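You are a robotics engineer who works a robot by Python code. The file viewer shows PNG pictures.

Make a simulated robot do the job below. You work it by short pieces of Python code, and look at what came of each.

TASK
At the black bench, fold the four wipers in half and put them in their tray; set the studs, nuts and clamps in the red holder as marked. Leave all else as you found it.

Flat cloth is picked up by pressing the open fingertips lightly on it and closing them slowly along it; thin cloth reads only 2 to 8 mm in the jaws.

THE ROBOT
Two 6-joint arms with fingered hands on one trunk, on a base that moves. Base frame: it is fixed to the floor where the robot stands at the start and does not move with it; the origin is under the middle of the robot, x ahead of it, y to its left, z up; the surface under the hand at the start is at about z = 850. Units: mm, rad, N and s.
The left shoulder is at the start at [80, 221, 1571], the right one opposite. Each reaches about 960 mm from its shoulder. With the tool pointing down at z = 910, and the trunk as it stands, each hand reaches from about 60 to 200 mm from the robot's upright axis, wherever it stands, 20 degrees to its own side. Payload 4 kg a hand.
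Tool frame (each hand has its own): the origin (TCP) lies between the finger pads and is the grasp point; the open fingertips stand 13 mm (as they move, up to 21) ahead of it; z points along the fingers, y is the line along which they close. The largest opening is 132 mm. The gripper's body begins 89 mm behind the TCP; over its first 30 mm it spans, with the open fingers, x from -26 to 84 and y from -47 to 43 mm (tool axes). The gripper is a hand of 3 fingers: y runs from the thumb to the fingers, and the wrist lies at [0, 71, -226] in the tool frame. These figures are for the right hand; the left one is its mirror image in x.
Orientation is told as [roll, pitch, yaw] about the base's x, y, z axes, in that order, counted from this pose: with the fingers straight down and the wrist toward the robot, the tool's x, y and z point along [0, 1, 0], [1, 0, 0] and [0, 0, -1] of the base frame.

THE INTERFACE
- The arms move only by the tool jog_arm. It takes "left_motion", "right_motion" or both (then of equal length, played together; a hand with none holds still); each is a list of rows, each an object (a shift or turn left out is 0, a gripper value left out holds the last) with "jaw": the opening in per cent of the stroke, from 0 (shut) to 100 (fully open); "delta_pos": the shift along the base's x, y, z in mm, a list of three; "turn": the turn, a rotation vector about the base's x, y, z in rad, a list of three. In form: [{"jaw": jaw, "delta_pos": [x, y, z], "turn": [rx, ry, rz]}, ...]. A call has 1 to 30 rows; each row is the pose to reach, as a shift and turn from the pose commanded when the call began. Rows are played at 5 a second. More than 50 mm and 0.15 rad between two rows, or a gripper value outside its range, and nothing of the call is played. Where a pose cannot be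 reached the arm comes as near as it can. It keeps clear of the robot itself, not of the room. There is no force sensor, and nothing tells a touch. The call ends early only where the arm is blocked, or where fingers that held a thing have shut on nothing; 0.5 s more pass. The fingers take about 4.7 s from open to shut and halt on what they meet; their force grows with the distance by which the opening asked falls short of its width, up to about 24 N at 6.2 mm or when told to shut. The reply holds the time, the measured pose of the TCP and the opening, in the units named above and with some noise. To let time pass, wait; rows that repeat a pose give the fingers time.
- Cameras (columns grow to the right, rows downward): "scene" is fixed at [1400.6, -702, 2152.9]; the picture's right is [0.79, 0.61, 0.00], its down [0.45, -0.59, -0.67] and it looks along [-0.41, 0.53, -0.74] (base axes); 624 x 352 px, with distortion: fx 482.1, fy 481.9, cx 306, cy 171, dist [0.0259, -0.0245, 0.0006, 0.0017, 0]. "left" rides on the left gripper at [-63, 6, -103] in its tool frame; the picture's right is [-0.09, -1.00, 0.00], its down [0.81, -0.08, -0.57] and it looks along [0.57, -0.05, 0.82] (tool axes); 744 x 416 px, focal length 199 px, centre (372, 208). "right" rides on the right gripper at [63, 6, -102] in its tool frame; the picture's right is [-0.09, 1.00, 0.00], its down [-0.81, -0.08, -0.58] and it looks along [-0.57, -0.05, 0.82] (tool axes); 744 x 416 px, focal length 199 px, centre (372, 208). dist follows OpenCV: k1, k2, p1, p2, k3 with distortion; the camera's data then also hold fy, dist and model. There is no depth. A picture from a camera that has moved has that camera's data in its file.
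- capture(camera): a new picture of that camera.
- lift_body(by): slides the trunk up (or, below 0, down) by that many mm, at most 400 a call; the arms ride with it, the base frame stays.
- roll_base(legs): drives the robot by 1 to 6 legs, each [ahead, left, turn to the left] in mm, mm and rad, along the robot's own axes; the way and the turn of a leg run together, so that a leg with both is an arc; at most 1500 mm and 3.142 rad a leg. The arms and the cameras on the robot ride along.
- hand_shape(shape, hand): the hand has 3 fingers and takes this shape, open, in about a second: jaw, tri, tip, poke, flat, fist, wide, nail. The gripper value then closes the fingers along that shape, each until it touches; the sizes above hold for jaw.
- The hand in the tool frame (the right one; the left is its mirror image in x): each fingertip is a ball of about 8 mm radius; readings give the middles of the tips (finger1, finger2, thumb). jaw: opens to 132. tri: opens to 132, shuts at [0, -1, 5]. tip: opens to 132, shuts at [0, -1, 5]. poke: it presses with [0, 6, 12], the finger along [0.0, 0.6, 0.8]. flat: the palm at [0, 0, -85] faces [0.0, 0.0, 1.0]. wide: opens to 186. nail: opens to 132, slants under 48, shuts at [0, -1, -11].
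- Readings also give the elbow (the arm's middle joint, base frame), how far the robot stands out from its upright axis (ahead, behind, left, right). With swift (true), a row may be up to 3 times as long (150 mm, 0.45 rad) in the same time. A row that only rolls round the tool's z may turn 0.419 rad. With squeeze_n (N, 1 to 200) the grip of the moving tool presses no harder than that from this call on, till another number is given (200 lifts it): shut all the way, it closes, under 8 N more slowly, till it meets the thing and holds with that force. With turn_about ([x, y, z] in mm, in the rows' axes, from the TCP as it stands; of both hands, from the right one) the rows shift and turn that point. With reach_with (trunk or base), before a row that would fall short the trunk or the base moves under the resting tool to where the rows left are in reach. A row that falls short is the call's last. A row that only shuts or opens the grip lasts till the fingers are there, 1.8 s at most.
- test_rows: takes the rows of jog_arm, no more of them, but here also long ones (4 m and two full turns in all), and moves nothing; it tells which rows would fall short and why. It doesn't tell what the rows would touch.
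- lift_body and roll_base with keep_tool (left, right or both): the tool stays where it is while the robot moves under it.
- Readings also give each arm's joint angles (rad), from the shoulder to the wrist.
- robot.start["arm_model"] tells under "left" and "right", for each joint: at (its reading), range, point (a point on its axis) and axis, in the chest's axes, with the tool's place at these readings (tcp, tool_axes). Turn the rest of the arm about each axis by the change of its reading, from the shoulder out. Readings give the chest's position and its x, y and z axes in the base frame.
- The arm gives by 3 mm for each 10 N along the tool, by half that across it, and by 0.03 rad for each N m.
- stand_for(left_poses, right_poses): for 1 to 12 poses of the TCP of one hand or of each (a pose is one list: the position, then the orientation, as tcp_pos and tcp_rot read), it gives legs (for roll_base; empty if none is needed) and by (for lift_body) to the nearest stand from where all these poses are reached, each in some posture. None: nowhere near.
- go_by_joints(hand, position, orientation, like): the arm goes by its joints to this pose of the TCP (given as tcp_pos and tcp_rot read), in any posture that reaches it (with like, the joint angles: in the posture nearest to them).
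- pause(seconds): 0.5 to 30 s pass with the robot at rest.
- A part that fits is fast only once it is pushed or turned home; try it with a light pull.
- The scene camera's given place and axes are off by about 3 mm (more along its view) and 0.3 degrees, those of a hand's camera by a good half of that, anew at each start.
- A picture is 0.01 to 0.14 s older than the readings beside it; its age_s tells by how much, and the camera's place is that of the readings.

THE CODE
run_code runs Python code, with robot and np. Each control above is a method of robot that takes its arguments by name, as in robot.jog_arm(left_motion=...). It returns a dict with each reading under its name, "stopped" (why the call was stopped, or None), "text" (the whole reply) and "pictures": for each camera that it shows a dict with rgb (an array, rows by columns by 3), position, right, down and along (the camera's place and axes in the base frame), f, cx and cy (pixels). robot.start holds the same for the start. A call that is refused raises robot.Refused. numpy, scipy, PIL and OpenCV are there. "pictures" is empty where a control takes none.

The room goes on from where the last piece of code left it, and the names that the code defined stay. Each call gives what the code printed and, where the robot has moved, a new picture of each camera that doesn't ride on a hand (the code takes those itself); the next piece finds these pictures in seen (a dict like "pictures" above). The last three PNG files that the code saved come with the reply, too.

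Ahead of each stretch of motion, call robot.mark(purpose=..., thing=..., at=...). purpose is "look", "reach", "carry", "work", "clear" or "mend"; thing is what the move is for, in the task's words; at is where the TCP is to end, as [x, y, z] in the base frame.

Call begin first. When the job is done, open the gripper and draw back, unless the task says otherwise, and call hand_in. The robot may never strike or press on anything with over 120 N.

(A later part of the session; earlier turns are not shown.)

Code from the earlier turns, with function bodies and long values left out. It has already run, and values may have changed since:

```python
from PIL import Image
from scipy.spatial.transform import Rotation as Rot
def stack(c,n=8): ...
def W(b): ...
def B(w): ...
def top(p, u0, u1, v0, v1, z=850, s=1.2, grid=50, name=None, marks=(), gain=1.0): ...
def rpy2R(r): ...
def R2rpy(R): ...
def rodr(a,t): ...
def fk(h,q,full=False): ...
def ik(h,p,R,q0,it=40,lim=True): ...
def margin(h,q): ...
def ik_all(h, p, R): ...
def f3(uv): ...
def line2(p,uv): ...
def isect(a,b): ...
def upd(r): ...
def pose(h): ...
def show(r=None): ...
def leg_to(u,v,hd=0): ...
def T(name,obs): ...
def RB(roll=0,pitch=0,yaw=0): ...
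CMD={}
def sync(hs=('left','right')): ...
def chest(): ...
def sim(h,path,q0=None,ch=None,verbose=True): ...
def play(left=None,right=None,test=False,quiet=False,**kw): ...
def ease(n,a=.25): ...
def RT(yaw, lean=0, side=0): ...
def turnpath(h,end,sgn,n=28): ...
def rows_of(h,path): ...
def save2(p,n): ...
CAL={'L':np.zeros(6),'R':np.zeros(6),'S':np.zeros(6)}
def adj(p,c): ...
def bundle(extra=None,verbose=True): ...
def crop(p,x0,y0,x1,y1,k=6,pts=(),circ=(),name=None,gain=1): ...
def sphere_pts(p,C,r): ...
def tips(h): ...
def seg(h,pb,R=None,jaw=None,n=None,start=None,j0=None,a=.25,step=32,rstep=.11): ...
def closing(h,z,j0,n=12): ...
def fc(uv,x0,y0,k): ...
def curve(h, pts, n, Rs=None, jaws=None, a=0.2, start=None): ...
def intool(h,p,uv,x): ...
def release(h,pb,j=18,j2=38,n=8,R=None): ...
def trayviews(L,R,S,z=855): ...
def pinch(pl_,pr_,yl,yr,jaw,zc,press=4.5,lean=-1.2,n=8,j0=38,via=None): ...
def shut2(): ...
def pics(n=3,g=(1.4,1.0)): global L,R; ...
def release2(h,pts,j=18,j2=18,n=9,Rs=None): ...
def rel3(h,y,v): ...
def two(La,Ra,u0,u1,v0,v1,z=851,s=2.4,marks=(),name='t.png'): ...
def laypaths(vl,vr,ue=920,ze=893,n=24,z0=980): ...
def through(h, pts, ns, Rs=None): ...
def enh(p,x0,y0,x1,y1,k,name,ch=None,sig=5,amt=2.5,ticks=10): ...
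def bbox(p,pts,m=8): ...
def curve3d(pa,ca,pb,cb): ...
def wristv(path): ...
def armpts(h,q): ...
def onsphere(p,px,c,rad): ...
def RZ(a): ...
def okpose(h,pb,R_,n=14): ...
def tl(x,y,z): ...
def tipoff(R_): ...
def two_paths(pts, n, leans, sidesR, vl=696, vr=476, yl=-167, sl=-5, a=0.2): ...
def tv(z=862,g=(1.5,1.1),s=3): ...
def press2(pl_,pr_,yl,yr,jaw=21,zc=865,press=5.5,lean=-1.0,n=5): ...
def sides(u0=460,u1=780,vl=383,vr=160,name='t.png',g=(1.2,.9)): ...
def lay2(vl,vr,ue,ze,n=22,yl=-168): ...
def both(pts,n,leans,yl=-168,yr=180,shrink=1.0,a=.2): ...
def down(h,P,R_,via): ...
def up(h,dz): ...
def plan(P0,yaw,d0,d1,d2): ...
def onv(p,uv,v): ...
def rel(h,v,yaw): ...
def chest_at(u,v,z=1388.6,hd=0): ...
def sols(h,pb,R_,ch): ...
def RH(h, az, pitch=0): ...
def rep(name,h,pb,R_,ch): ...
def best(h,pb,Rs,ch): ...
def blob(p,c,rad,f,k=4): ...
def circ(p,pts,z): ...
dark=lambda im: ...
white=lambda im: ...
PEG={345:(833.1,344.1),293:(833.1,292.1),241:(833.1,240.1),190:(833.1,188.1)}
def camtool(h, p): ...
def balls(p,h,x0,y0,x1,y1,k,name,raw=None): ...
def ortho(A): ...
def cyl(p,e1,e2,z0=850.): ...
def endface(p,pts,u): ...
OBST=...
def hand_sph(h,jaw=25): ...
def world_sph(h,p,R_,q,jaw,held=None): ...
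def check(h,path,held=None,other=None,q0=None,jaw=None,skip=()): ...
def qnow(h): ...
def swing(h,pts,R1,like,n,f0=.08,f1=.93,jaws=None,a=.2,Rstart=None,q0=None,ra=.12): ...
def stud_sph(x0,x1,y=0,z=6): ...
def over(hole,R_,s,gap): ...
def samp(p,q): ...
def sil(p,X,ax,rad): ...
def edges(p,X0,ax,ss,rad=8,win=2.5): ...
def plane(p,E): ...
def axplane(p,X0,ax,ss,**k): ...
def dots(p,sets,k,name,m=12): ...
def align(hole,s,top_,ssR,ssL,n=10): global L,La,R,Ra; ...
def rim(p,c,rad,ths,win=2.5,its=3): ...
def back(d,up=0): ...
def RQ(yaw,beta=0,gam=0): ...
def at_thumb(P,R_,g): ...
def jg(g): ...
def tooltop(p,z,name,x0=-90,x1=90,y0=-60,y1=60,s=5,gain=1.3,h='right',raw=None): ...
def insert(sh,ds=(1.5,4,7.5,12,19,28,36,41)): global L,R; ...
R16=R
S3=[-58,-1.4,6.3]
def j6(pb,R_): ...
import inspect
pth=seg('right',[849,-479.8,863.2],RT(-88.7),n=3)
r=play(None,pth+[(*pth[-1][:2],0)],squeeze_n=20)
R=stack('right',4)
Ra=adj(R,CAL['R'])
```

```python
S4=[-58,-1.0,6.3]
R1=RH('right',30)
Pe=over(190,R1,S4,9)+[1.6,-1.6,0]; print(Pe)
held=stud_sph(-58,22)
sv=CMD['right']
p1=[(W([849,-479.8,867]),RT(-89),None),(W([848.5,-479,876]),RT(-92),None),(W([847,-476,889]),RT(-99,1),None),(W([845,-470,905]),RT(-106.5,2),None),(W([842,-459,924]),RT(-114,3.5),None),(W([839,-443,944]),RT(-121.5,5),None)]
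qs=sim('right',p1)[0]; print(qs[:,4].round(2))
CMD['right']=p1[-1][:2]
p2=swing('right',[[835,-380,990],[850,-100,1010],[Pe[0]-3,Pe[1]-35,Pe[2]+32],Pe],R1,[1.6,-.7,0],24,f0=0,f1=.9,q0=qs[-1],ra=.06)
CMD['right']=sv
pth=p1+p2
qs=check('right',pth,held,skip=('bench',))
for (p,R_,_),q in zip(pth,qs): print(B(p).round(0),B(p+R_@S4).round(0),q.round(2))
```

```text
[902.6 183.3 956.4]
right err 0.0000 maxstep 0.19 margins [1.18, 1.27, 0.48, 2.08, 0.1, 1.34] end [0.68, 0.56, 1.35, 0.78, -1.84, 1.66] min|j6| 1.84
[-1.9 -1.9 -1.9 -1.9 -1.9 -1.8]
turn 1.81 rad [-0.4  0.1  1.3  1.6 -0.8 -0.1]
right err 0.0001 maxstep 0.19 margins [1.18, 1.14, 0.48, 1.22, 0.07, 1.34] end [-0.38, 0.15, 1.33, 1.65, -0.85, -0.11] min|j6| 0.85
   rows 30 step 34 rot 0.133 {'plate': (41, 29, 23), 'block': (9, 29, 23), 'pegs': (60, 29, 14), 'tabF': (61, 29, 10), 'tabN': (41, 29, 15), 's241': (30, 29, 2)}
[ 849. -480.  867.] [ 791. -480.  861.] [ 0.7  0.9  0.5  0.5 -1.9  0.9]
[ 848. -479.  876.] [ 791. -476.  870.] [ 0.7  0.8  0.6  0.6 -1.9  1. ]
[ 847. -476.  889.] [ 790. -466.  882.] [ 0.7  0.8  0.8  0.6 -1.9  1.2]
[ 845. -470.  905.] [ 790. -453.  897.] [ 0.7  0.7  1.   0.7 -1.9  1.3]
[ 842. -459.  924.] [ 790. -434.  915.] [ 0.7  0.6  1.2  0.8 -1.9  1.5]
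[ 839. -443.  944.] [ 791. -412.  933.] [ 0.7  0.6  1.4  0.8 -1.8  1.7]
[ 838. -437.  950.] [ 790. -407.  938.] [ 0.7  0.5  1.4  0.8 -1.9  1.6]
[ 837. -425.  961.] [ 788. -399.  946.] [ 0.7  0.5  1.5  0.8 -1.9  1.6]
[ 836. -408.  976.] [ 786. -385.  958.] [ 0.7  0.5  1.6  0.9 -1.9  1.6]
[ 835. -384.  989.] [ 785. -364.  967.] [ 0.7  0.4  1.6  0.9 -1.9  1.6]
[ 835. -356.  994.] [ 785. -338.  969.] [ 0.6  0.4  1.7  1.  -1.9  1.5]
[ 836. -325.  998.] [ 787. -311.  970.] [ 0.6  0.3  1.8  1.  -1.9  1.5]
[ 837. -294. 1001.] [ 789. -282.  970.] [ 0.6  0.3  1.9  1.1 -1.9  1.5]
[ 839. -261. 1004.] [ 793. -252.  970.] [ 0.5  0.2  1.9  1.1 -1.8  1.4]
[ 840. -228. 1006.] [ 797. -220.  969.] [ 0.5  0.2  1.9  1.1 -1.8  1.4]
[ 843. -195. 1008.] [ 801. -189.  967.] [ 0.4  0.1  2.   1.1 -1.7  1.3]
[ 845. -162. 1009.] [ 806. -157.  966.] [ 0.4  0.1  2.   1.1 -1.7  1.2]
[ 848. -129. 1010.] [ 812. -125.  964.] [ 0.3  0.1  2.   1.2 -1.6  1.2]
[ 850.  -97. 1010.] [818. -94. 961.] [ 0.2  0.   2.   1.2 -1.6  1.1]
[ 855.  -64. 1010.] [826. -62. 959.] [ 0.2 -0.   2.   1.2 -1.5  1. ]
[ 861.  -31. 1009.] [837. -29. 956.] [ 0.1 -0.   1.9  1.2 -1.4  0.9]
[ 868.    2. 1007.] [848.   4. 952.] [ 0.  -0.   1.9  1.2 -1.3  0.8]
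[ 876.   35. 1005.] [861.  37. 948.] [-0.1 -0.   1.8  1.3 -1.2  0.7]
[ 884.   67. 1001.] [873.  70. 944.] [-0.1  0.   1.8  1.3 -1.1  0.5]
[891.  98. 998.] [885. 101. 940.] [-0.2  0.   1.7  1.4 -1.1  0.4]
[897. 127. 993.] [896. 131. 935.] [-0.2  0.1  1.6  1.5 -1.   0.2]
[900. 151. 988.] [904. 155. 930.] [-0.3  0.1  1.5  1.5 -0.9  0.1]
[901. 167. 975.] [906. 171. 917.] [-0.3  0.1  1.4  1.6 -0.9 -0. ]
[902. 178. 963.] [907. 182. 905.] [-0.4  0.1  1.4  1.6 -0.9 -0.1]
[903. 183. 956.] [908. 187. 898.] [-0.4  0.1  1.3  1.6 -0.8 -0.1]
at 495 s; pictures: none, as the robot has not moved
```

```python
robot.mark(purpose='carry',thing='short stud',at=W(Pe).tolist())
r=play(None,pth); print(r['right_fingertips'])
sh,a=align(190,S4,22,np.r_[4:42:1.5,73:78:1.],np.r_[4:40:1.5],n=14)
```

```text
t 502.6 stopped None
  left [814.5 456.4 949.9] rpy [   0.    0. -140.] open 101.3 q [0.27, 0.22, 1.9, -0.27, -1.47, -2.78]
  right [902.7 184.5 957.1] rpy [ 89.8   0.2 -59.8] open 13.3 q [-0.38, 0.14, 1.36, 1.64, -0.85, -0.1]
  base [261.9  71.4] hd 0.22 chest [ 266.6   74.8 1388.6]
[[11.8, 12.4, 5.3], [-12.2, 12.5, 4.8], [-0.1, -14.1, 2.8]]
   edges 24 15 res 0.33 0.07 width 14.7
   hole [906.6 189.1 889.4] dia 17.5 41
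   edges 27 26 res 0.14 0.46 width 15.6
   hole [906.8 188.4 889.4] dia 18.0 41
tilt deg (u,v) [1.9 1.6] shift needed (u,v) [0.5 0.5] end in tool [-58.   -0.8   6.3] axis in tool [ 1. -0.  0.]
at 503 s; pictures: scene, l.png, r.png
```

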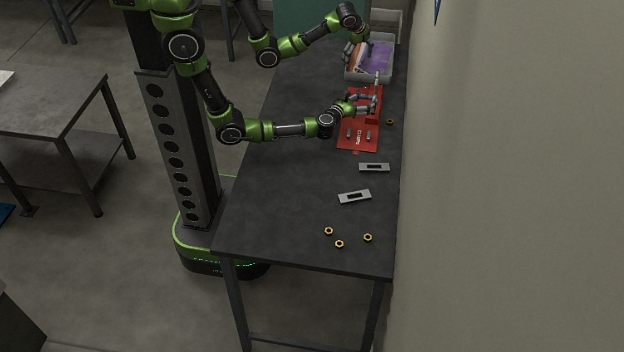

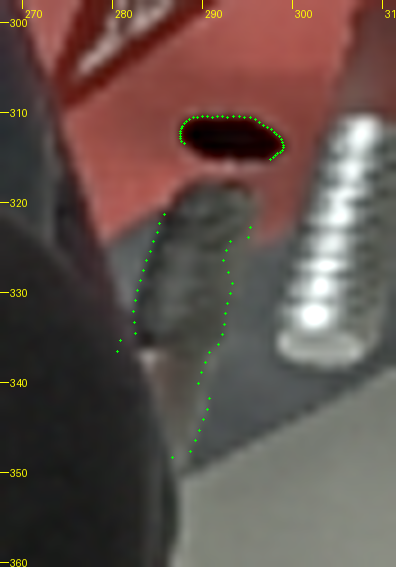

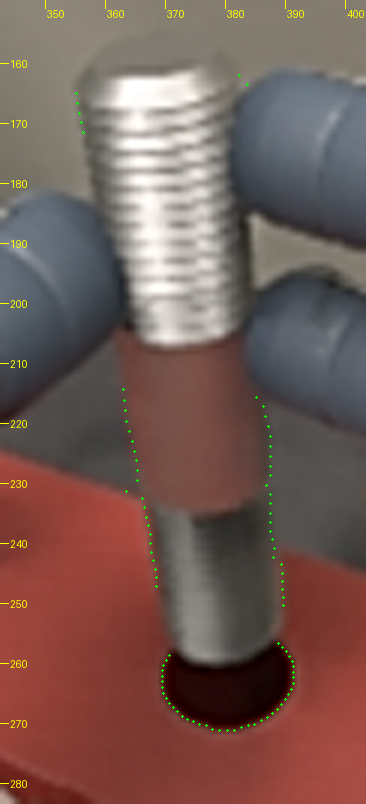

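```python
p0,R0_=CMD['right']
_=check('right',[(p0-[0,0,d],R0_,None) for d in (20,33,37,39)],skip=('bench',))
insert(sh*.6,ds=(1.5,4,7.5,12,19,27,33,37))
```

```text
right err 0.0000 maxstep 0.10 margins [1.49, 1.31, 1.14, 1.11, 1.14, 2.72] end [-0.37, 0.18, 1.18, 1.75, -0.87, -0.28] min|j6| 0.86
   rows 4 step 20 rot 0.000 {'plate': (13, 3, 15), 'block': (7, 3, 4), 'pegs': (22, 3, 11), 'tabF': (29, 3, 10), 'tabN': (9, 3, 15), 's241': (25, 0, 2)}
t 504.6 stopped None
  left [814.6 456.4 949.8] rpy [   0.    0. -140.] open 101.3 q [0.27, 0.22, 1.9, -0.27, -1.47, -2.78]
  right [903.3 185.2 920.3] rpy [ 89.8   0.2 -59.8] open 13.3 q [-0.38, 0.17, 1.21, 1.74, -0.87, -0.25]
  base [261.9  71.4] hd 0.22 chest [ 266.7   74.9 1388.6]
[[11.8, 12.4, 5.3], [-12.2, 12.5, 4.8], [-0.1, -14.1, 2.8]]
at 505 s; pictures: scene, r.png, l.png
```

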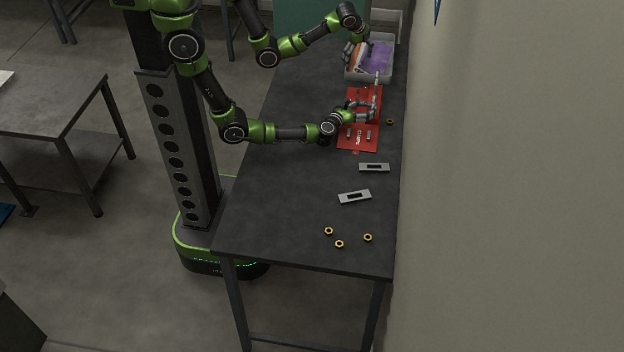

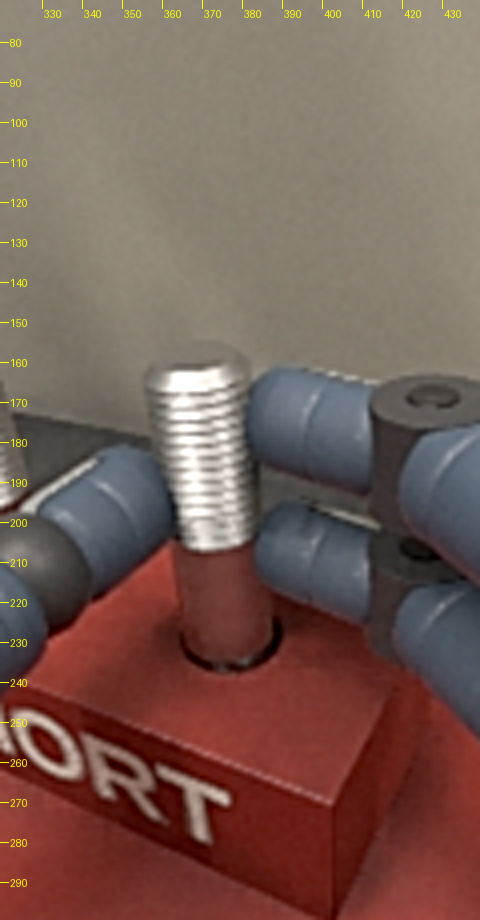

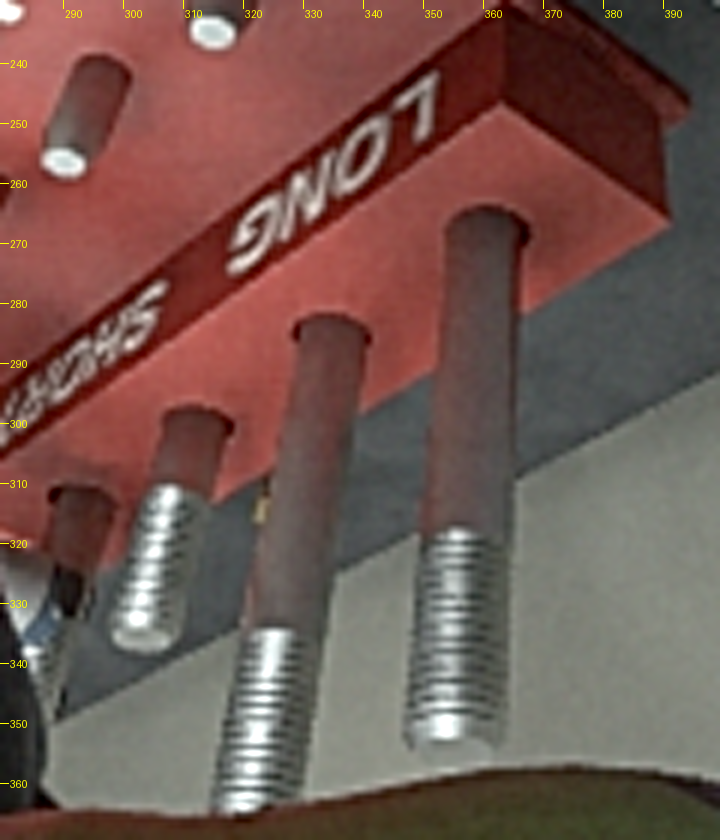

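```python
print(CAL)
OBST['s190']=((897,180,880),(915,198,938))
ch=chest()
for nm,pb in (('A',(942,-376,863)),('B',(856,-420,863)),('D',(815,-377,863)),('p293',(833,292,872)),('p190',(833,188,872))):
    for y in (90,105,120,135,150):
        rep('%s %d'%(nm,y),'right',pb,RT(y),ch)
for nm,pb in (('C',(977.3,183.2,863)),('p345',(833,344,872))):
    for y in (-100,-110,-120,-135):
        rep('%s %d'%(nm,y),'left',pb,RT(y),ch)
Sx=stack('scene',16)
```

```text
{'L': array([-0.7, -0.5, -0.6,  3.1,  0.6, -0.4]), 'R': array([-1. ,  0. , -0.1,  2. , -3.7,  0.7]), 'S': array([-2.2, -1.4,  3.1, -3.5, -5.9, -0.7])}
A 90           r [0.26, 0.74, 0.8, 2.46, 1.38, 1.39] m0.41 | [0.26, 0.74, 0.8, -0.69, -1.38, -1.75] m0.62
A 105          r [0.27, 0.66, 0.93, 2.52, 1.26, 1.13] m0.34 | [0.27, 0.66, 0.93, -0.62, -1.26, -2.01] m0.75
A 120          r [0.29, 0.61, 1.03, 2.63, 1.14, 0.85] m0.23 | [0.29, 0.61, 1.03, -0.51, -1.14, -2.29] m0.71
A 135          r [0.31, 0.57, 1.09, 2.8, 1.05, 0.55] m0.06 | [0.31, 0.57, 1.09, -0.34, -1.05, -2.59] m0.41
A 150          r [0.34, 0.55, 1.13, -0.14, -0.99, -2.93] m0.07
B 90           r [0.37, 0.49, 1.23, 2.49, 1.45, 1.19] m0.37 | [0.37, 0.49, 1.23, -0.65, -1.45, -1.96] m0.56
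B 105          r [0.39, 0.44, 1.31, 2.59, 1.32, 0.94] m0.28 | [0.39, 0.44, 1.31, -0.56, -1.32, -2.2] m0.69
B 120          r [0.42, 0.4, 1.37, 2.72, 1.21, 0.67] m0.14 | [0.42, 0.4, 1.37, -0.42, -1.2, -2.47] m0.53
B 135          r [0.45, 0.38, 1.41, -0.24, -1.12, -2.77] m0.23
B 150          r --
D 90           r [0.32, 0.33, 1.47, 2.49, 1.55, 1.17] m0.38 | [0.32, 0.33, 1.47, -0.66, -1.55, -1.97] m0.46
D 105          r [0.34, 0.29, 1.54, 2.58, 1.41, 0.94] m0.29 | [0.34, 0.29, 1.54, -0.57, -1.41, -2.2] m0.60
D 120          r [0.37, 0.25, 1.59, 2.71, 1.29, 0.68] m0.16 | [0.37, 0.25, 1.59, -0.43, -1.29, -2.46] m0.54
D 135          r [0.4, 0.22, 1.62, -0.26, -1.2, -2.74] m0.26
D 150          r --
p293 90        r --
p293 105       r --
p293 120       r --
p293 135       r --
p293 150       r [-0.83, 0.84, 0.65, 2.45, 1.37, 1.46] m0.42 | [-0.83, 0.83, 0.65, -0.7, -1.37, -1.68] m0.61
p190 90        r [-0.69, 0.82, 0.68, 2.58, 1.93, 2.18] m0.08 | [-0.69, 0.82, 0.68, -0.56, -1.93, -0.97] m0.07
p190 105       r [-0.71, 0.74, 0.83, 2.49, 1.85, 1.92] m0.16 | [-0.71, 0.74, 0.83, -0.65, -1.85, -1.22] m0.16
p190 120       r [-0.72, 0.66, 0.96, 2.45, 1.74, 1.68] m0.27 | [-0.72, 0.66, 0.96, -0.69, -1.74, -1.46] m0.27
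p190 135       r [-0.72, 0.6, 1.08, 2.45, 1.61, 1.45] m0.40 | [-0.72, 0.6, 1.08, -0.7, -1.61, -1.69] m0.40
p190 150       r [-0.71, 0.54, 1.18, 2.49, 1.47, 1.22] m0.38 | [-0.71, 0.54, 1.18, -0.65, -1.47, -1.92] m0.54
C -100         l [-0.28, 0.92, 0.46, 2.45, 1.49, 1.78] m0.42 | [-0.28, 0.92, 0.46, -0.7, -1.49, -1.36] m0.43
C -110         l [-0.28, 0.82, 0.64, 2.44, 1.45, 1.59] m0.42 | [-0.28, 0.82, 0.64, -0.7, -1.45, -1.55] m0.56
C -120         l [-0.28, 0.76, 0.77, 2.45, 1.38, 1.41] m0.41 | [-0.28, 0.76, 0.77, -0.69, -1.38, -1.73] m0.63
C -135         l [-0.27, 0.68, 0.91, 2.51, 1.26, 1.15] m0.35 | [-0.27, 0.68, 0.91, -0.63, -1.26, -1.99] m0.75
p345 -100      l [-0.04, 0.28, 1.57, 2.44, 1.7, 1.29] m0.30 | [-0.04, 0.28, 1.57, -0.7, -1.7, -1.85] m0.31
p345 -110      l [-0.04, 0.25, 1.62, 2.48, 1.6, 1.15] m0.38 | [-0.04, 0.25, 1.62, -0.66, -1.6, -2.0] m0.40
p345 -120      l [-0.03, 0.22, 1.66, 2.54, 1.51, 1.0] m0.32 | [-0.03, 0.22, 1.66, -0.6, -1.51, -2.14] m0.50
p345 -135      l [-0.0, 0.18, 1.71, 2.66, 1.38, 0.75] m0.20 | [-0.0, 0.18, 1.71, -0.48, -1.38, -2.39] m0.62
at 505 s; pictures: none, as the robot has not moved
```

```python
Sa=adj(Sx,CAL['S'])
I1=top(Sa,780,980,-460,-340,z=865,s=4,grid=20,gain=1.3)
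I2=top(Sa,900,1030,130,250,z=865,s=4,grid=20,gain=1.3)
I=Image.new('RGB',(I1.width+I2.width,I1.height)); I.paste(I1,(0,0)); I.paste(I2,(I1.width,0)); I.save('t.png')
for k in ('R13','R14','R15','R16','R17'):
    p=globals()[k]; print(k,B(p['position']),B(p['along']).round(2))
```

```text
R13 [ 849.  -283.8 1003.7] [ 0.6 -0.  -0.8]
R14 [ 846.2 -285.1  966. ] [ 0.6 -0.  -0.8]
R15 [ 909.2 -313.5  986.1] [ 0.8 -0.1 -0.6]
R16 [ 995.4 -152.3  999.9] [-0.6  0.1 -0.8]
R17 [ 910.5 -482.6  981.8] [-0.6  0.1 -0.8]
at 505 s; pictures: t.png
```

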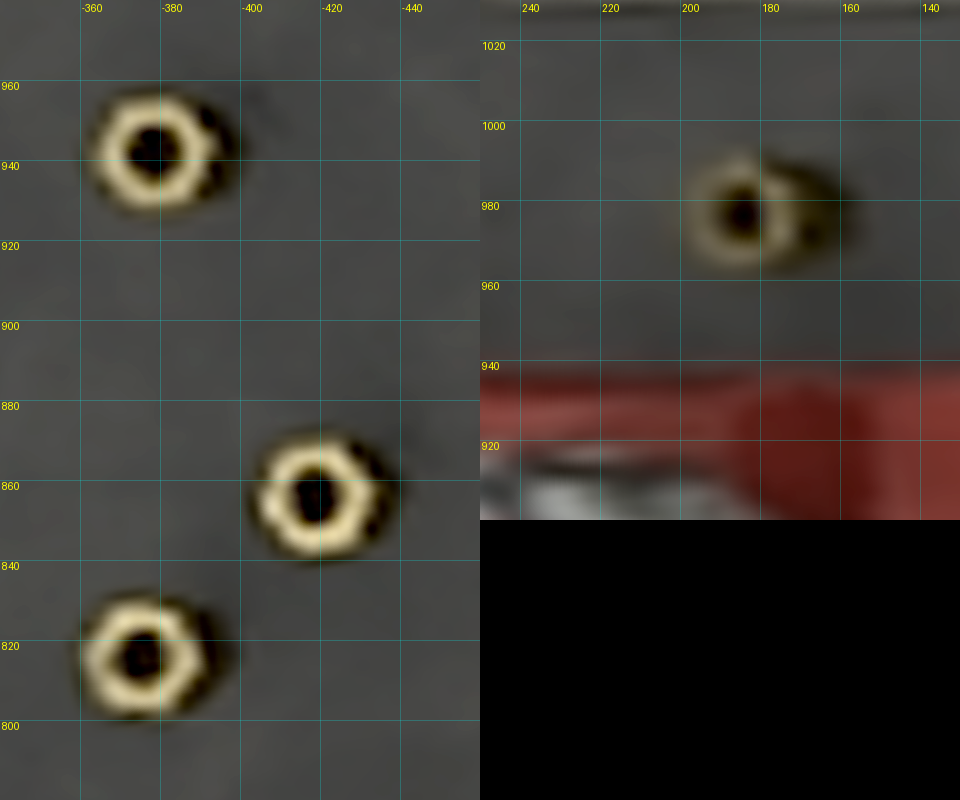

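```python
ims=[top(adj(globals()[k],CAL['R']),780,980,-460,-340,z=865,s=4,grid=20,gain=1.3) for k in ('R13','R14','R17')]
I=Image.new('RGB',(sum(i.width for i in ims),ims[0].height))
for i,m in enumerate(ims): I.paste(m,(i*480,0))
I.save('t.png')
R=stack('right',8); Ra=adj(R,CAL['R']); L=stack('left',8); La=adj(L,CAL['L'])
ims=[top(p,940,1020,140,220,z=865,s=6,grid=20,gain=1.5) for p in (Ra,La,adj(R16,CAL['R']))]
I=Image.new('RGB',(sum(i.width for i in ims),ims[0].height))
for i,m in enumerate(ims): I.paste(m,(i*480,0))
I.save('t2.png')
```

```text
at 505 s; pictures: t.png, t2.png
```

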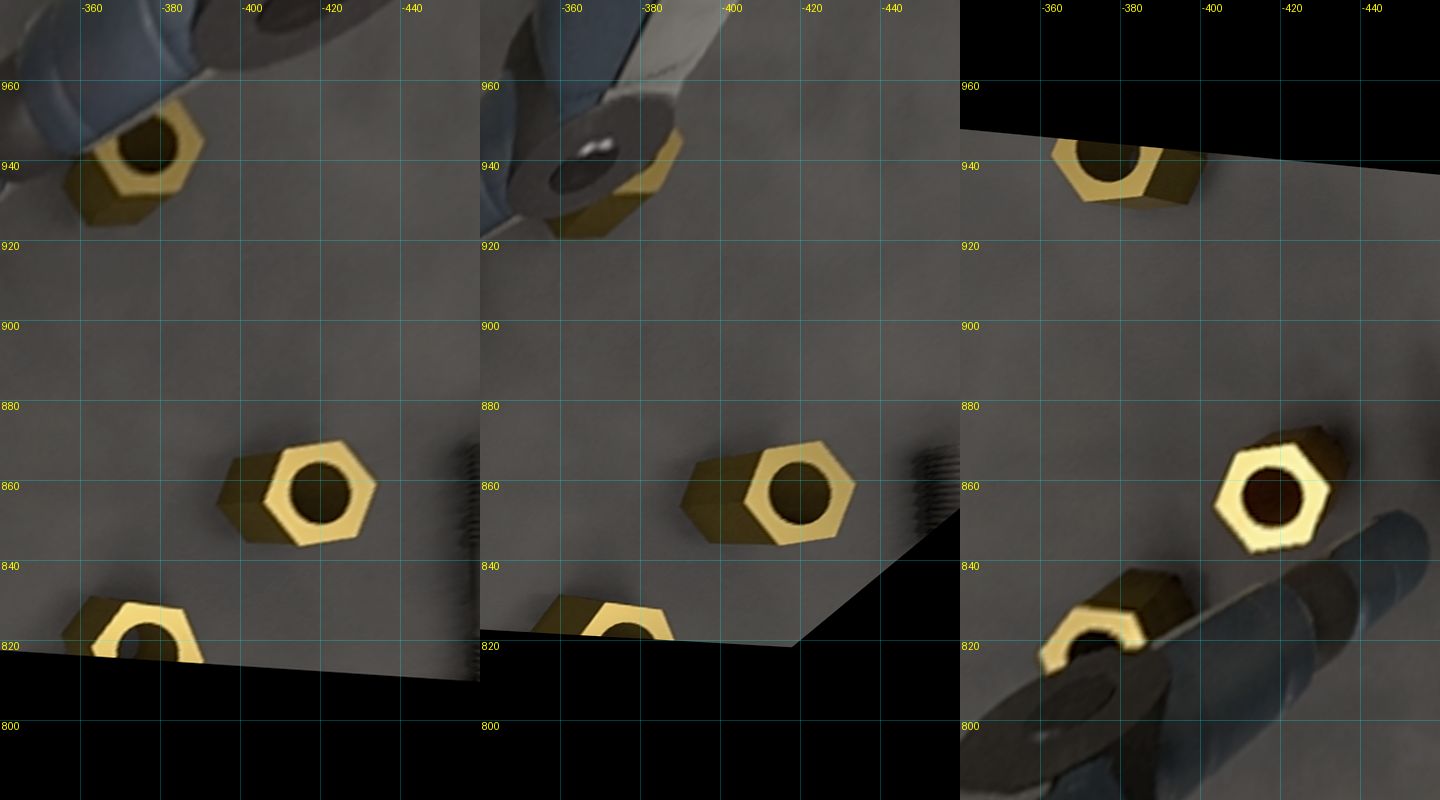

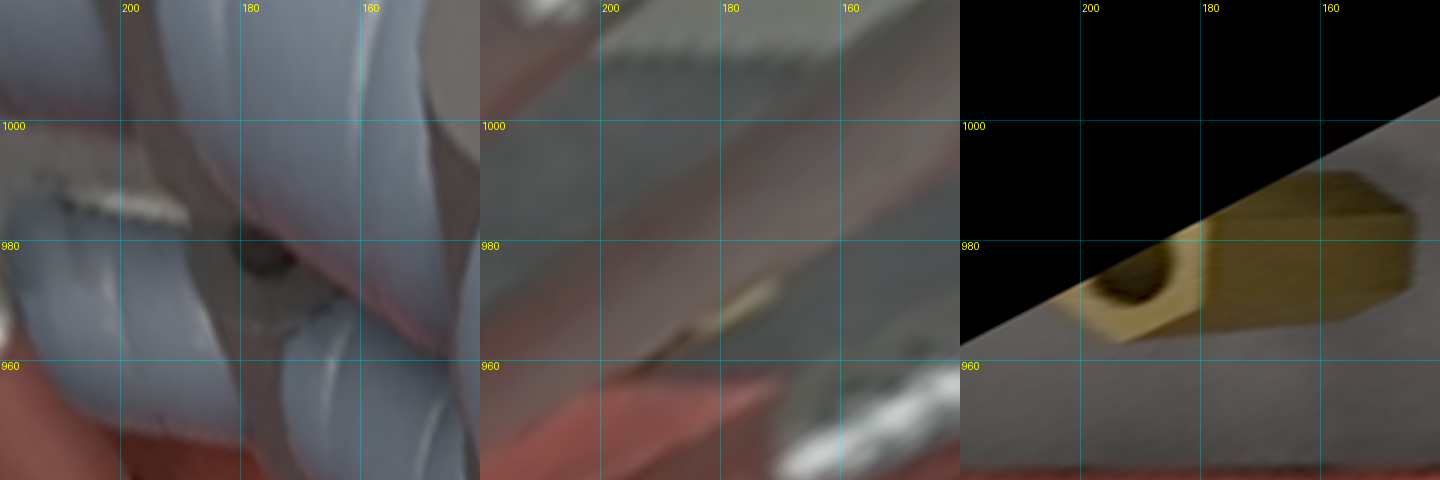

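```python
NUT={'A':(943,-377,124),'B':(856.5,-419.3,129),'D':(816.2,-376,113),'C':(977,184,-122)}
sv=CMD['right']; p0,R0_=sv
p1=[(p0,R0_,22)]+[(W(back(d,u_)),R0_,22) for d,u_ in((6,.5),(18,2),(34,7))]
b1,b2=back(62,24),back(100,62)
qs=sim('right',p1)[0]
CMD['right']=p1[-1][:2]
p2=swing('right',[b1,b2,[805,-20,1010],[812,-300,985],[816.2,-370,925],[816.2,-376,890]],RT(113),[-.5,-1.35,-2.3],26,f0=.05,f1=.95,q0=qs[-1],jaws=[22,22,22,26,30,30,30],a=.12,ra=.06)
CMD['right']=sv
PR=p1+p2
PL=[(*CMD['left'],None)]*4+curve('left',[[835,425,1005],[890,335,1030],[955,225,1005],[976,187,940],[977,184,892]],26,Rs=[RT(-138),RT(-132),RT(-124),RT(-122),RT(-122)],jaws=[76,66,48,32,30,30])
qs=check('right',PR,other=PL,skip=('bench',))
for (p,R_,_),q in zip(PR,qs): print(B(p).round(0),q.round(2))
qs=check('left',PL,other=PR,skip=('bench',))
_=check('left',[(W([977,184,863.3]),RT(-122),30)],skip=('bench',),q0=qs[-1])
```

```text
right err 0.0000 maxstep 0.08 margins [1.49, 1.23, 1.15, 1.11, 1.13, 2.73] end [-0.36, 0.07, 1.34, 1.71, -0.87, -0.21] min|j6| 0.87
turn 3.60 rad [ 0.3  0.3  1.6 -0.5 -1.4 -2.4]
right err 0.0000 maxstep 0.15 margins [1.34, 1.0, 0.63, 1.11, 0.32, 0.61] end [0.35, 0.28, 1.62, -0.5, -1.41, -2.37] min|j6| 0.87
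   rows 30 step 31 rot 0.161 {'plate': (15, 0, 15), 'block': (10, 0, 1), 'pegs': (24, 0, 11), 'tabF': (27, 0, 10), 'tabN': (10, 0, 15), 's241': (18, 0, 2), 's190': (-1, 0, 2)}
[903. 184. 919.] [-0.4  0.2  1.2  1.8 -0.9 -0.3]
[898. 181. 920.] [-0.4  0.2  1.2  1.7 -0.9 -0.3]
[888. 175. 921.] [-0.4  0.1  1.3  1.7 -0.9 -0.2]
[874. 167. 926.] [-0.4  0.1  1.3  1.7 -0.9 -0.2]
[867. 163. 930.] [-0.4  0.1  1.4  1.7 -0.9 -0.2]
[854. 156. 939.] [-0.3  0.   1.4  1.6 -0.9 -0.2]
[836. 147. 957.] [-0.3 -0.1  1.6  1.5 -0.9 -0.2]
[819. 137. 978.] [-0.3 -0.1  1.7  1.4 -0.9 -0.2]
[814. 122. 988.] [-0.3 -0.1  1.7  1.3 -1.  -0.3]
[811.  99. 995.] [-0.2 -0.1  1.8  1.3 -1.  -0.4]
[ 808.   71. 1001.] [-0.1 -0.2  1.8  1.2 -1.1 -0.6]
[ 806.   40. 1006.] [ 0.  -0.2  1.8  1.1 -1.2 -0.7]
[ 805.    9. 1009.] [ 0.1 -0.1  1.9  1.1 -1.3 -0.8]
[ 805.  -20. 1010.] [ 0.2 -0.1  1.9  1.  -1.4 -0.9]
[ 805.  -48. 1010.] [ 0.3 -0.1  1.9  0.9 -1.5 -1.1]
[ 805.  -76. 1009.] [ 0.3 -0.1  1.9  0.9 -1.5 -1.2]
[ 806. -105. 1008.] [ 0.4 -0.   1.9  0.8 -1.6 -1.4]
[ 806. -133. 1006.] [ 0.5  0.   1.9  0.7 -1.6 -1.5]
[ 807. -162. 1004.] [ 0.5  0.1  1.9  0.7 -1.7 -1.6]
[ 808. -190. 1001.] [ 0.5  0.1  1.9  0.6 -1.7 -1.7]
[ 809. -218.  998.] [ 0.5  0.1  1.9  0.5 -1.7 -1.9]
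[ 810. -245.  995.] [ 0.5  0.2  1.9  0.4 -1.7 -2. ]
[ 811. -271.  991.] [ 0.5  0.2  1.9  0.2 -1.7 -2.1]
[ 812. -295.  986.] [ 0.5  0.2  1.9  0.1 -1.7 -2.2]
[ 813. -319.  978.] [ 0.5  0.3  1.9 -0.  -1.6 -2.3]
[ 815. -344.  960.] [ 0.5  0.3  1.9 -0.1 -1.6 -2.4]
[ 816. -364.  938.] [ 0.4  0.3  1.8 -0.3 -1.5 -2.4]
[ 816. -372.  917.] [ 0.4  0.3  1.7 -0.5 -1.5 -2.4]
[ 816. -375.  899.] [ 0.3  0.3  1.6 -0.5 -1.4 -2.4]
[ 816. -376.  890.] [ 0.3  0.3  1.6 -0.5 -1.4 -2.4]
left err 0.0000 maxstep 0.08 margins [1.59, 1.38, 0.65, 2.19, 0.29, 0.23] end [-0.28, 0.73, 0.9, -0.67, -1.44, -1.83] min|j6| 1.44
   rows 30 step 22 rot 0.021 {'plate': (25, 29, 0), 'block': (12, 29, 3), 'tabF': (61, 29, 3), 'tray': (32, 0, 0), 'wall': (5, 29, 15), 's345': (35, 15, 2), 's293': (35, 15, 1), 's241': (42, 29, 16), 's190': (28, 26, 3)}
left err 0.0000 maxstep 0.11 margins [1.59, 1.42, 0.76, 2.18, 0.64, 1.23] end [-0.28, 0.74, 0.8, -0.68, -1.37, -1.77] min|j6| 1.37
   rows 1 step 327 rot 0.314 {'plate': (6, 0, 0), 'block': (4, 0, 6), 'tabF': (54, 0, 6), 'wall': (5, 0, 15), 's293': (49, 0, 16), 's241': (15, 0, 16), 's190': (13, 0, 16), 'other': (17, 0, 9)}
at 505 s; pictures: none, as the robot has not moved
```

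```python
sv=CMD['right']; p0,R0_=sv
p1=[(p0,R0_,22)]+[(W(back(d,u_)),R0_,22) for d,u_ in((8,.5),(26,4))]
b1,b2=back(62,24),back(100,62)
qs=sim('right',p1)[0]
CMD['right']=p1[-1][:2]
p2=swing('right',[b1,b2,[805,-20,1010],[812,-300,985],[816.2,-370,925],[816.2,-376,890]],RT(113),[-.5,-1.35,-2.3],27,f0=.015,f1=.985,q0=qs[-1],jaws=[22,22,22,26,30,30,30],a=.1,ra=.08)
CMD['right']=sv
PR=p1+p2
PL=[(*CMD['left'],None)]*3+curve('left',[[835,425,1005],[890,335,1030],[955,225,1005],[976,187,940],[977,184,892]],27,Rs=[RT(-138),RT(-132),RT(-124,2),RT(-122,2),RT(-122,2)],jaws=[76,66,48,32,30,30])
qs=check('right',PR,other=PL,skip=('bench',))
_=check('right',PR[2:8],skip=('bench',))
qs=check('left',PL,other=PR,skip=('bench',))
t=play(PL,PR,test=True)
```

```text
right err 0.0000 maxstep 0.08 margins [1.49, 1.25, 1.15, 1.11, 1.14, 2.73] end [-0.36, 0.1, 1.3, 1.72, -0.87, -0.23] min|j6| 0.87
turn 3.60 rad [ 0.3  0.3  1.6 -0.5 -1.4 -2.4]
right err 0.0000 maxstep 0.15 margins [1.33, 1.0, 0.65, 1.11, 0.32, 0.61] end [0.35, 0.28, 1.62, -0.5, -1.41, -2.37] min|j6| 0.87
   rows 30 step 30 rot 0.146 {'plate': (15, 0, 15), 'block': (10, 0, 1), 'pegs': (24, 0, 11), 'tabF': (27, 0, 10), 'tabN': (10, 0, 15), 's241': (18, 0, 2), 's190': (-1, 0, 2)}
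right err 0.0000 maxstep 0.12 margins [1.5, 1.03, 0.86, 1.14, 1.05, 2.63] end [-0.28, -0.12, 1.71, 1.33, -0.95, -0.37] min|j6| 0.87
   rows 6 step 30 rot 0.146 {'plate': (25, 0, 15), 'block': (14, 0, 1), 'pegs': (29, 0, 11), 'tabF': (35, 0, 7), 'tabN': (18, 0, 13), 's241': (38, 0, 2), 's190': (15, 0, 2)}
left err 0.0000 maxstep 0.08 margins [1.59, 1.38, 0.65, 2.18, 0.29, 0.23] end [-0.28, 0.7, 0.95, -0.68, -1.43, -1.82] min|j6| 1.43
   rows 30 step 21 rot 0.021 {'plate': (24, 29, 0), 'block': (11, 29, 3), 'tabF': (61, 29, 3), 'tray': (32, 0, 0), 'wall': (10, 29, 15), 's345': (35, 14, 2), 's293': (34, 16, 0), 's241': (39, 29, 16), 's190': (27, 25, 3)}
every row is in reach
left fingertips at the last pose, as now bent (base frame): [[761.0, 563.0, 884.0], [785.0, 561.0, 885.0], [782.0, 678.0, 889.0]]
right fingertips at the last pose, as now bent (base frame): [[880.0, 47.0, 885.0], [895.0, 66.0, 885.0], [908.0, 40.0, 887.0]]
at 505 s; pictures: scene
```

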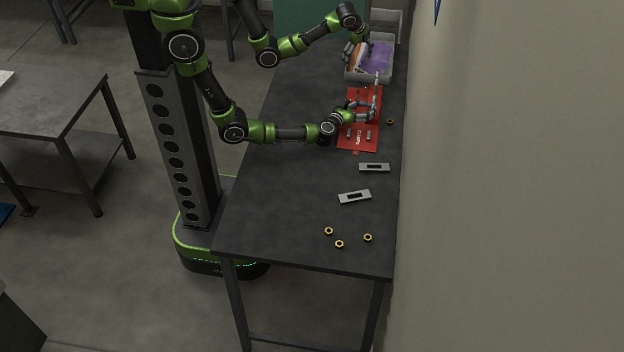

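```python
robot.mark(purpose='clear',thing='short stud',at=p1[-1][0].tolist())
r=play(None,p1,quiet=True); print(r['right_opening'])
PR=swing('right',[b1,b2,[805,-20,1010],[812,-300,985],[816.2,-370,925],[816.2,-376,890]],RT(113),[-.5,-1.35,-2.3],29,f0=.015,f1=.97,jaws=[22,22,22,26,30,30,30],a=.14,ra=.1)
PL=curve('left',[[835,425,1005],[890,335,1030],[955,225,1005],[976,187,940],[977,184,892]],29,Rs=[RT(-138),RT(-132),RT(-124,2),RT(-122,2),RT(-122,2)],jaws=[76,66,48,32,30,30])
_=check('right',PR,other=PL,skip=('bench',))
robot.mark(purpose='reach',thing='nuts',at=PR[-1][0].tolist())
r=play(PL,PR)
L=stack('left',8);R=stack('right',8); La,Ra=adj(L,CAL['L']),adj(R,CAL['R'])
tooltop(Ra,865,'r.png',x0=-40,x1=40,y0=-50,y1=50,s=7,raw=R)
tooltop(La,865,'l.png',x0=-40,x1=40,y0=-50,y1=50,s=7,h='left',raw=L,gain=1.6)
```

```text
29.6
turn 3.60 rad [ 0.3  0.3  1.6 -0.5 -1.4 -2.4]
right err 0.0000 maxstep 0.13 margins [1.34, 1.01, 0.64, 1.16, 0.31, 0.61] end [0.35, 0.28, 1.62, -0.5, -1.41, -2.37] min|j6| 0.87
   rows 29 step 29 rot 0.140 {'plate': (29, 0, 15), 'block': (19, 0, 1), 'pegs': (32, 0, 8), 'tabF': (38, 0, 7), 'tabN': (21, 0, 13), 's241': (43, 0, 2), 's190': (21, 0, 2)}
t 513.6 stopped None
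  left [976.5 184.9 891.5] rpy [   1.7    1.2 -122.2] open 41.1 q [-0.28, 0.67, 1.0, -0.68, -1.44, -1.83]
  right [ 815.9 -374.7  890.8] rpy [ -0.1   0.  113.1] open 39.1 q [0.35, 0.27, 1.65, -0.49, -1.41, -2.37]
  base [261.9  71.4] hd 0.22 chest [ 267.5   72.6 1388.6]
tool at [ 815.5 -374.5  890.6]
tool at [976.6 184.6 891.6]
at 514 s; pictures: scene, r.png, l.png
```

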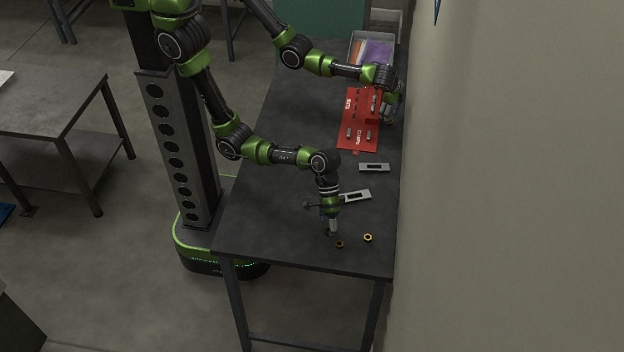

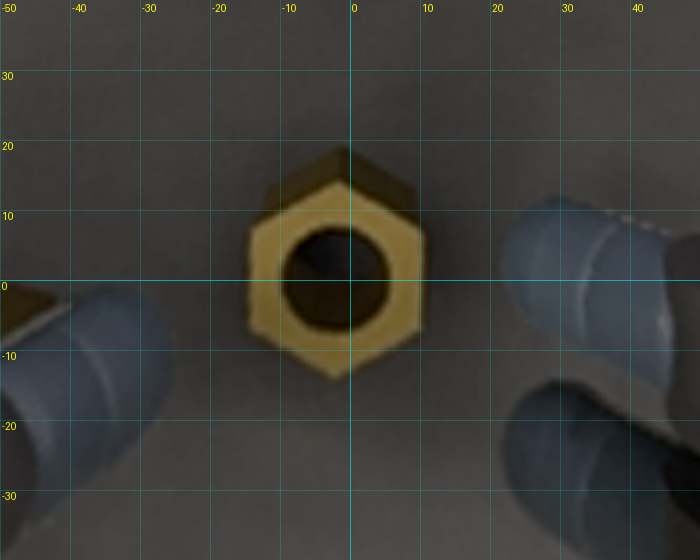

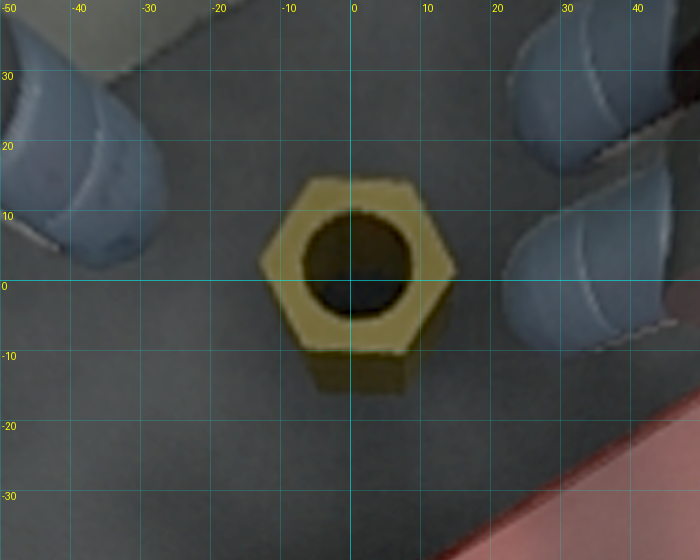

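```python
def hshift(h,dx,dy):
    p,R_=CMD[h]; ex=R_[:,0]*[1,1,0];ex/=np.linalg.norm(ex); ey=np.cross([0,0,-1.],ex); return B(p+dx*ex+dy*ey)
tr=hshift('right',0,-2.5); tl_=hshift('left',2.1,-1.3); print(tr,tl_)
PR=curve('right',[[*tr[:2],876],[*tr[:2],863.3]],4); PL=curve('left',[[*tl_[:2],877],[*tl_[:2],864.5]],4)
robot.mark(purpose='reach',thing='nuts',at=PR[-1][0].tolist())
r=play(PL+[(*PL[-1][:2],0)],PR+[(*PR[-1][:2],0)],squeeze_n=14)
print(r['left_fingertips'],r['right_fingertips'])
L=stack('left',8);R=stack('right',8); La,Ra=adj(L,CAL['L']),adj(R,CAL['R'])
tooltop(Ra,865,'r.png',x0=-40,x1=40,y0=-50,y1=50,s=7,raw=R)
tooltop(La,865,'l.png',x0=-40,x1=40,y0=-50,y1=50,s=7,h='left',raw=L,gain=1.6)
```

```text
[ 817.2 -378.3  890. ] [979.5 184.  892. ]
t 516.5 stopped None
  left [978.6 184.4 865. ] rpy [   1.7    1.1 -122.2] open 19.4 q [-0.28, 0.69, 0.9, -0.69, -1.38, -1.78]
  right [ 816.9 -377.3  864. ] rpy [ -0.2   0.  113.1] open 19.4 q [0.35, 0.26, 1.59, -0.5, -1.35, -2.34]
  base [261.9  71.4] hd 0.22 chest [ 267.2   72.4 1388.6]
[[-12.7, 22.3, 4.0], [12.3, 12.4, 4.2], [0.3, -12.1, 2.3]] [[12.1, 17.4, 5.1], [-12.7, 16.4, 4.9], [0.2, -15.2, 3.1]]
tool at [ 816.7 -377.3  863.9]
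tool at [978.9 184.2 865.1]
at 517 s; pictures: scene, r.png, l.png
```

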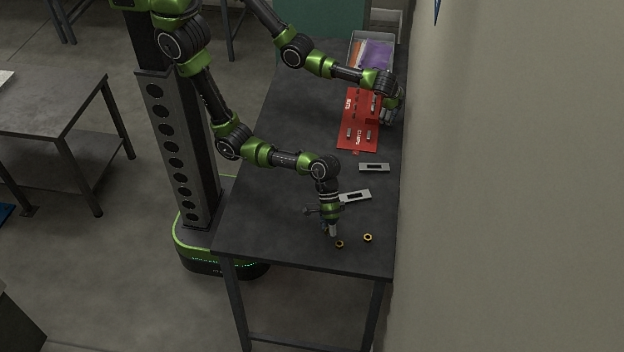

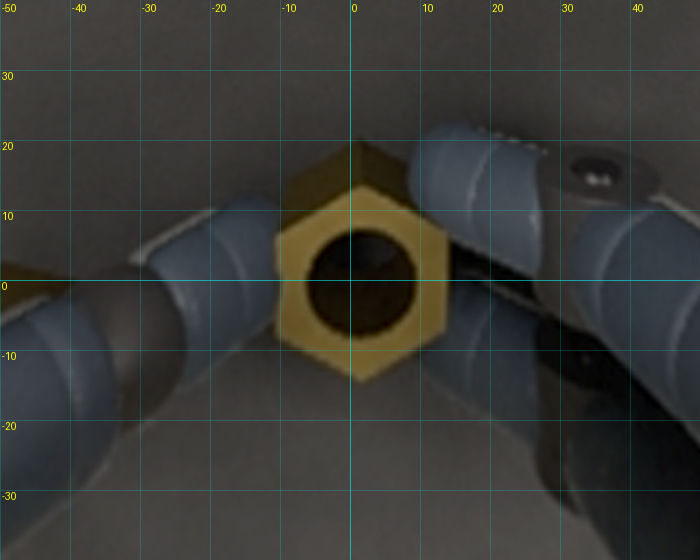

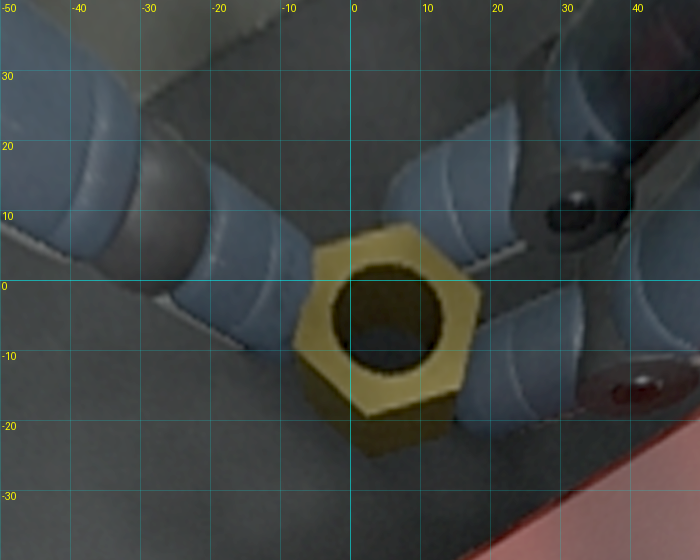

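```python
def nut_in_tool(h,p,pa,dx,dy,z=865):
    t,Rt=camtool(h,p); ex=Rt[:,0]*[1,1,0];ex/=np.linalg.norm(ex); ey=np.cross([0,0,-1.],ex)
    X=np.r_[(t+dx*ex+dy*ey)[:2],850]; return Rt.T@(X-t)
NL=nut_in_tool('left',L,La,-5.5,5.3); NR=nut_in_tool('right',R,Ra,-.4,1.6); print(NL,NR)
def Rz(d): return Rot.from_rotvec([0,0,np.radians(d)]).as_matrix()
def onpeg(k,R_,s,zb): return B(W([*PEG[k],zb])-R_@np.array(s))
def nut_sph(s): return np.array([[s[0]+7*np.cos(a),s[1]+7*np.sin(a),s[2]-7.5,7.5] for a in np.arange(6)*np.pi/3])
RLp=CMD['left'][1]
for d in (-8,-13,-20,-28):
    Rp=Rz(d)@RLp; Pe=onpeg(345,Rp,NL,858); print(d,Pe)
    OB=dict(OBST)
    _=check('left',[(W(Pe),Rp,27)],skip=('bench','pegs','plate'),q0=[0,.18,1.7,-.5,-1.4,-2.4])
Rp=Rz(-13)@RLp; Pe=onpeg(345,Rp,NL,890)
c0=B(CMD['left'][0])
PL=through('left',[c0+[0,0,12],c0+[-3,0,60],[945,196,978],[875,228,985],[838,300,950],Pe+[0,-4,12],Pe],[2,3,4,4,4,3,2],Rs=[RLp,RLp,Rz(-2)@RLp,Rz(-6)@RLp,Rz(-11)@RLp,Rp,Rp])
qs=check('left',PL,nut_sph(NL),skip=('bench',),jaw=15)
for (p,R_,_),q in zip(PL,qs): print(B(p).round(0),q.round(2))
```

```text
[-5.9  5.6 14.8] [-0.4  1.6 13.9]
-8 [840.7 344.6 873.1]
left err 0.0000 maxstep 0.11 margins [1.87, 1.34, 0.87, 2.34, 0.62, 0.71] end [-0.0, 0.19, 1.69, -0.52, -1.38, -2.29] min|j6| 1.38
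   rows 1 step 212 rot 0.140 {'block': (5, 0, 5), 'tray': (32, 0, 11), 's345': (20, 0, 15), 's293': (33, 0, 15)}
-13 [840.8 344.  873.1]
left err 0.0000 maxstep 0.06 margins [1.86, 1.33, 0.86, 2.39, 0.66, 0.63] end [0.01, 0.18, 1.71, -0.47, -1.34, -2.37] min|j6| 1.34
   rows 1 step 212 rot 0.227 {'block': (3, 0, 5), 'tray': (36, 0, 11), 's345': (20, 0, 15), 's293': (33, 0, 15)}
-20 [840.7 343.  873.1]
left err 0.0001 maxstep 0.11 margins [1.84, 1.32, 0.84, 2.46, 0.71, 0.5] end [0.02, 0.16, 1.73, -0.4, -1.29, -2.5] min|j6| 1.29
   rows 1 step 211 rot 0.349 {'block': (0, 0, 5), 'tray': (41, 0, 11), 's345': (16, 0, 11), 's293': (33, 0, 15)}
-28 [840.5 342.  873.1]
left err 0.0000 maxstep 0.25 margins [1.83, 1.3, 0.82, 2.56, 0.76, 0.35] end [0.04, 0.15, 1.74, -0.3, -1.24, -2.65] min|j6| 1.24
   rows 1 step 211 rot 0.489 {'block': (-3, 0, 5), 'tray': (48, 0, 11), 's345': (8, 0, 11), 's293': (32, 0, 15)}
left err 0.0000 maxstep 0.10 margins [1.59, 1.35, 0.71, 2.17, 0.28, 0.58] end [0.01, 0.2, 1.78, -0.47, -1.42, -2.42] min|j6| 1.37
   rows 22 step 25 rot 0.022 {'plate': (15, 0, 0), 'block': (10, 0, 6), 'pegs': (6, 21, 26), 'tabF': (63, 0, 9), 'tray': (53, 21, 8), 'wall': (7, 0, 15), 's345': (13, 17, 11), 's293': (18, 14, 5), 's241': (18, 0, 16), 's190': (16, 0, 16)}
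[979. 184. 869.] [-0.3  0.7  0.9 -0.7 -1.4 -1.8]
[979. 184. 876.] [-0.3  0.7  0.9 -0.7 -1.4 -1.8]
[979. 184. 889.] [-0.3  0.7  0.9 -0.7 -1.4 -1.8]
[978. 184. 907.] [-0.3  0.7  1.  -0.7 -1.5 -1.9]
[976. 184. 924.] [-0.3  0.7  1.1 -0.7 -1.5 -1.9]
[973. 185. 941.] [-0.3  0.7  1.1 -0.7 -1.5 -1.9]
[965. 188. 957.] [-0.3  0.7  1.2 -0.7 -1.6 -2. ]
[956. 192. 971.] [-0.3  0.6  1.3 -0.7 -1.6 -2. ]
[945. 196. 978.] [-0.3  0.6  1.4 -0.7 -1.6 -2. ]
[930. 201. 981.] [-0.3  0.6  1.4 -0.7 -1.7 -2.1]
[911. 209. 983.] [-0.3  0.5  1.5 -0.7 -1.7 -2.1]
[891. 218. 984.] [-0.3  0.5  1.6 -0.7 -1.7 -2.2]
[875. 228. 985.] [-0.2  0.4  1.7 -0.6 -1.7 -2.2]
[862. 243. 981.] [-0.2  0.4  1.8 -0.6 -1.7 -2.2]
[850. 262. 972.] [-0.2  0.3  1.8 -0.6 -1.7 -2.3]
[842. 282. 961.] [-0.1  0.3  1.9 -0.6 -1.6 -2.3]
[838. 300. 950.] [-0.1  0.2  1.9 -0.5 -1.6 -2.4]
[839. 316. 939.] [-0.1  0.2  1.8 -0.5 -1.5 -2.4]
[840. 332. 927.] [-0.   0.2  1.8 -0.5 -1.5 -2.4]
[841. 340. 917.] [-0.   0.2  1.8 -0.5 -1.5 -2.4]
[841. 343. 910.] [ 0.   0.2  1.8 -0.5 -1.4 -2.4]
[841. 344. 905.] [ 0.   0.2  1.8 -0.5 -1.4 -2.4]
at 517 s; pictures: none, as the robot has not moved
```

```python
OBST.pop('pegs',None)
for k,(u_,v_) in PEG.items(): OBST['p%d'%k]=((u_-5,v_-5,850),(u_+5,v_+5,883.3))
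Rp=Rz(-10)@RLp; Pe=onpeg(345,Rp,NL,890)
PL=through('left',[c0+[0,0,12],c0+[-3,0,60],[945,196,980],[873,226,987],[834,298,952],Pe+[-1,-4,12],Pe],[2,3,3,4,4,3,2],Rs=[RLp,RLp,Rz(-2)@RLp,Rz(-5)@RLp,Rz(-9)@RLp,Rp,Rp])
qs=check('left',PL,nut_sph(NL),skip=('bench',),jaw=15)
_=check('left',[(W(onpeg(345,Rp,NL,860)),Rp,25)],skip=('bench',),q0=qs[-1])
robot.mark(purpose='carry',thing='nut',at=W(Pe).tolist())
r=play(PL,None); print(r['left_fingertips'])
L=stack('left',10); La=adj(L,CAL['L']); t,Rt=camtool('left',L); zt=(t+Rt@NL)[2]+15; print(zt,B(t+Rt@NL))
I1=top(La,790,890,270,390,z=zt,s=6,grid=10,gain=1.5,marks=[PEG[345]]); I2=top(La,790,890,270,390,z=883,s=6,grid=10,gain=1.5,marks=[PEG[345],PEG[293]])
I=Image.new('RGB',(I1.width*2,I1.height)); I.paste(I1,(0,0)); I.paste(I2,(I1.width,0)); I.save('t.png')
```

```text
left err 0.0000 maxstep 0.12 margins [1.59, 1.36, 0.7, 2.17, 0.27, 0.63] end [0.0, 0.21, 1.77, -0.49, -1.45, -2.37] min|j6| 1.37
   rows 21 step 26 rot 0.017 {'plate': (15, 0, 0), 'block': (10, 0, 6), 'tabF': (63, 0, 9), 'tray': (52, 20, 8), 'wall': (7, 0, 15), 's345': (18, 16, 11), 's293': (22, 12, 5), 's241': (18, 0, 16), 's190': (16, 0, 16), 'p345': (6, 20, 26), 'p293': (23, 20, 1), 'p241': (63, 15, 1)}
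left err 0.0000 maxstep 0.07 margins [1.87, 1.34, 0.86, 2.36, 0.63, 0.68] end [0.0, 0.19, 1.7, -0.5, -1.37, -2.33] min|j6| 1.37
   rows 1 step 212 rot 0.175 {'plate': (4, 0, 0), 'block': (5, 0, 5), 'tray': (34, 0, 11), 's345': (21, 0, 15), 's293': (34, 0, 15), 'p345': (5, 0, 0), 'p293': (4, 0, 4), 'p241': (55, 0, 4)}
t 521.2 stopped None
  left [839.8 345.5 904.8] rpy [   1.6    1.3 -131.9] open 17.0 q [-0.0, 0.19, 1.79, -0.5, -1.45, -2.37]
  right [ 817.  -376.7  864.1] rpy [ -0.1   0.1 113.1] open 19.4 q [0.35, 0.26, 1.58, -0.5, -1.35, -2.34]
  base [261.9  71.4] hd 0.22 chest [ 266.9   73.3 1388.6]
[[-11.9, 20.7, 4.5], [12.3, 12.4, 4.2], [-0.2, -12.7, 2.9]]
904.8022817251183 [832.3 345.  889.8]
at 521 s; pictures: scene, t.png
```

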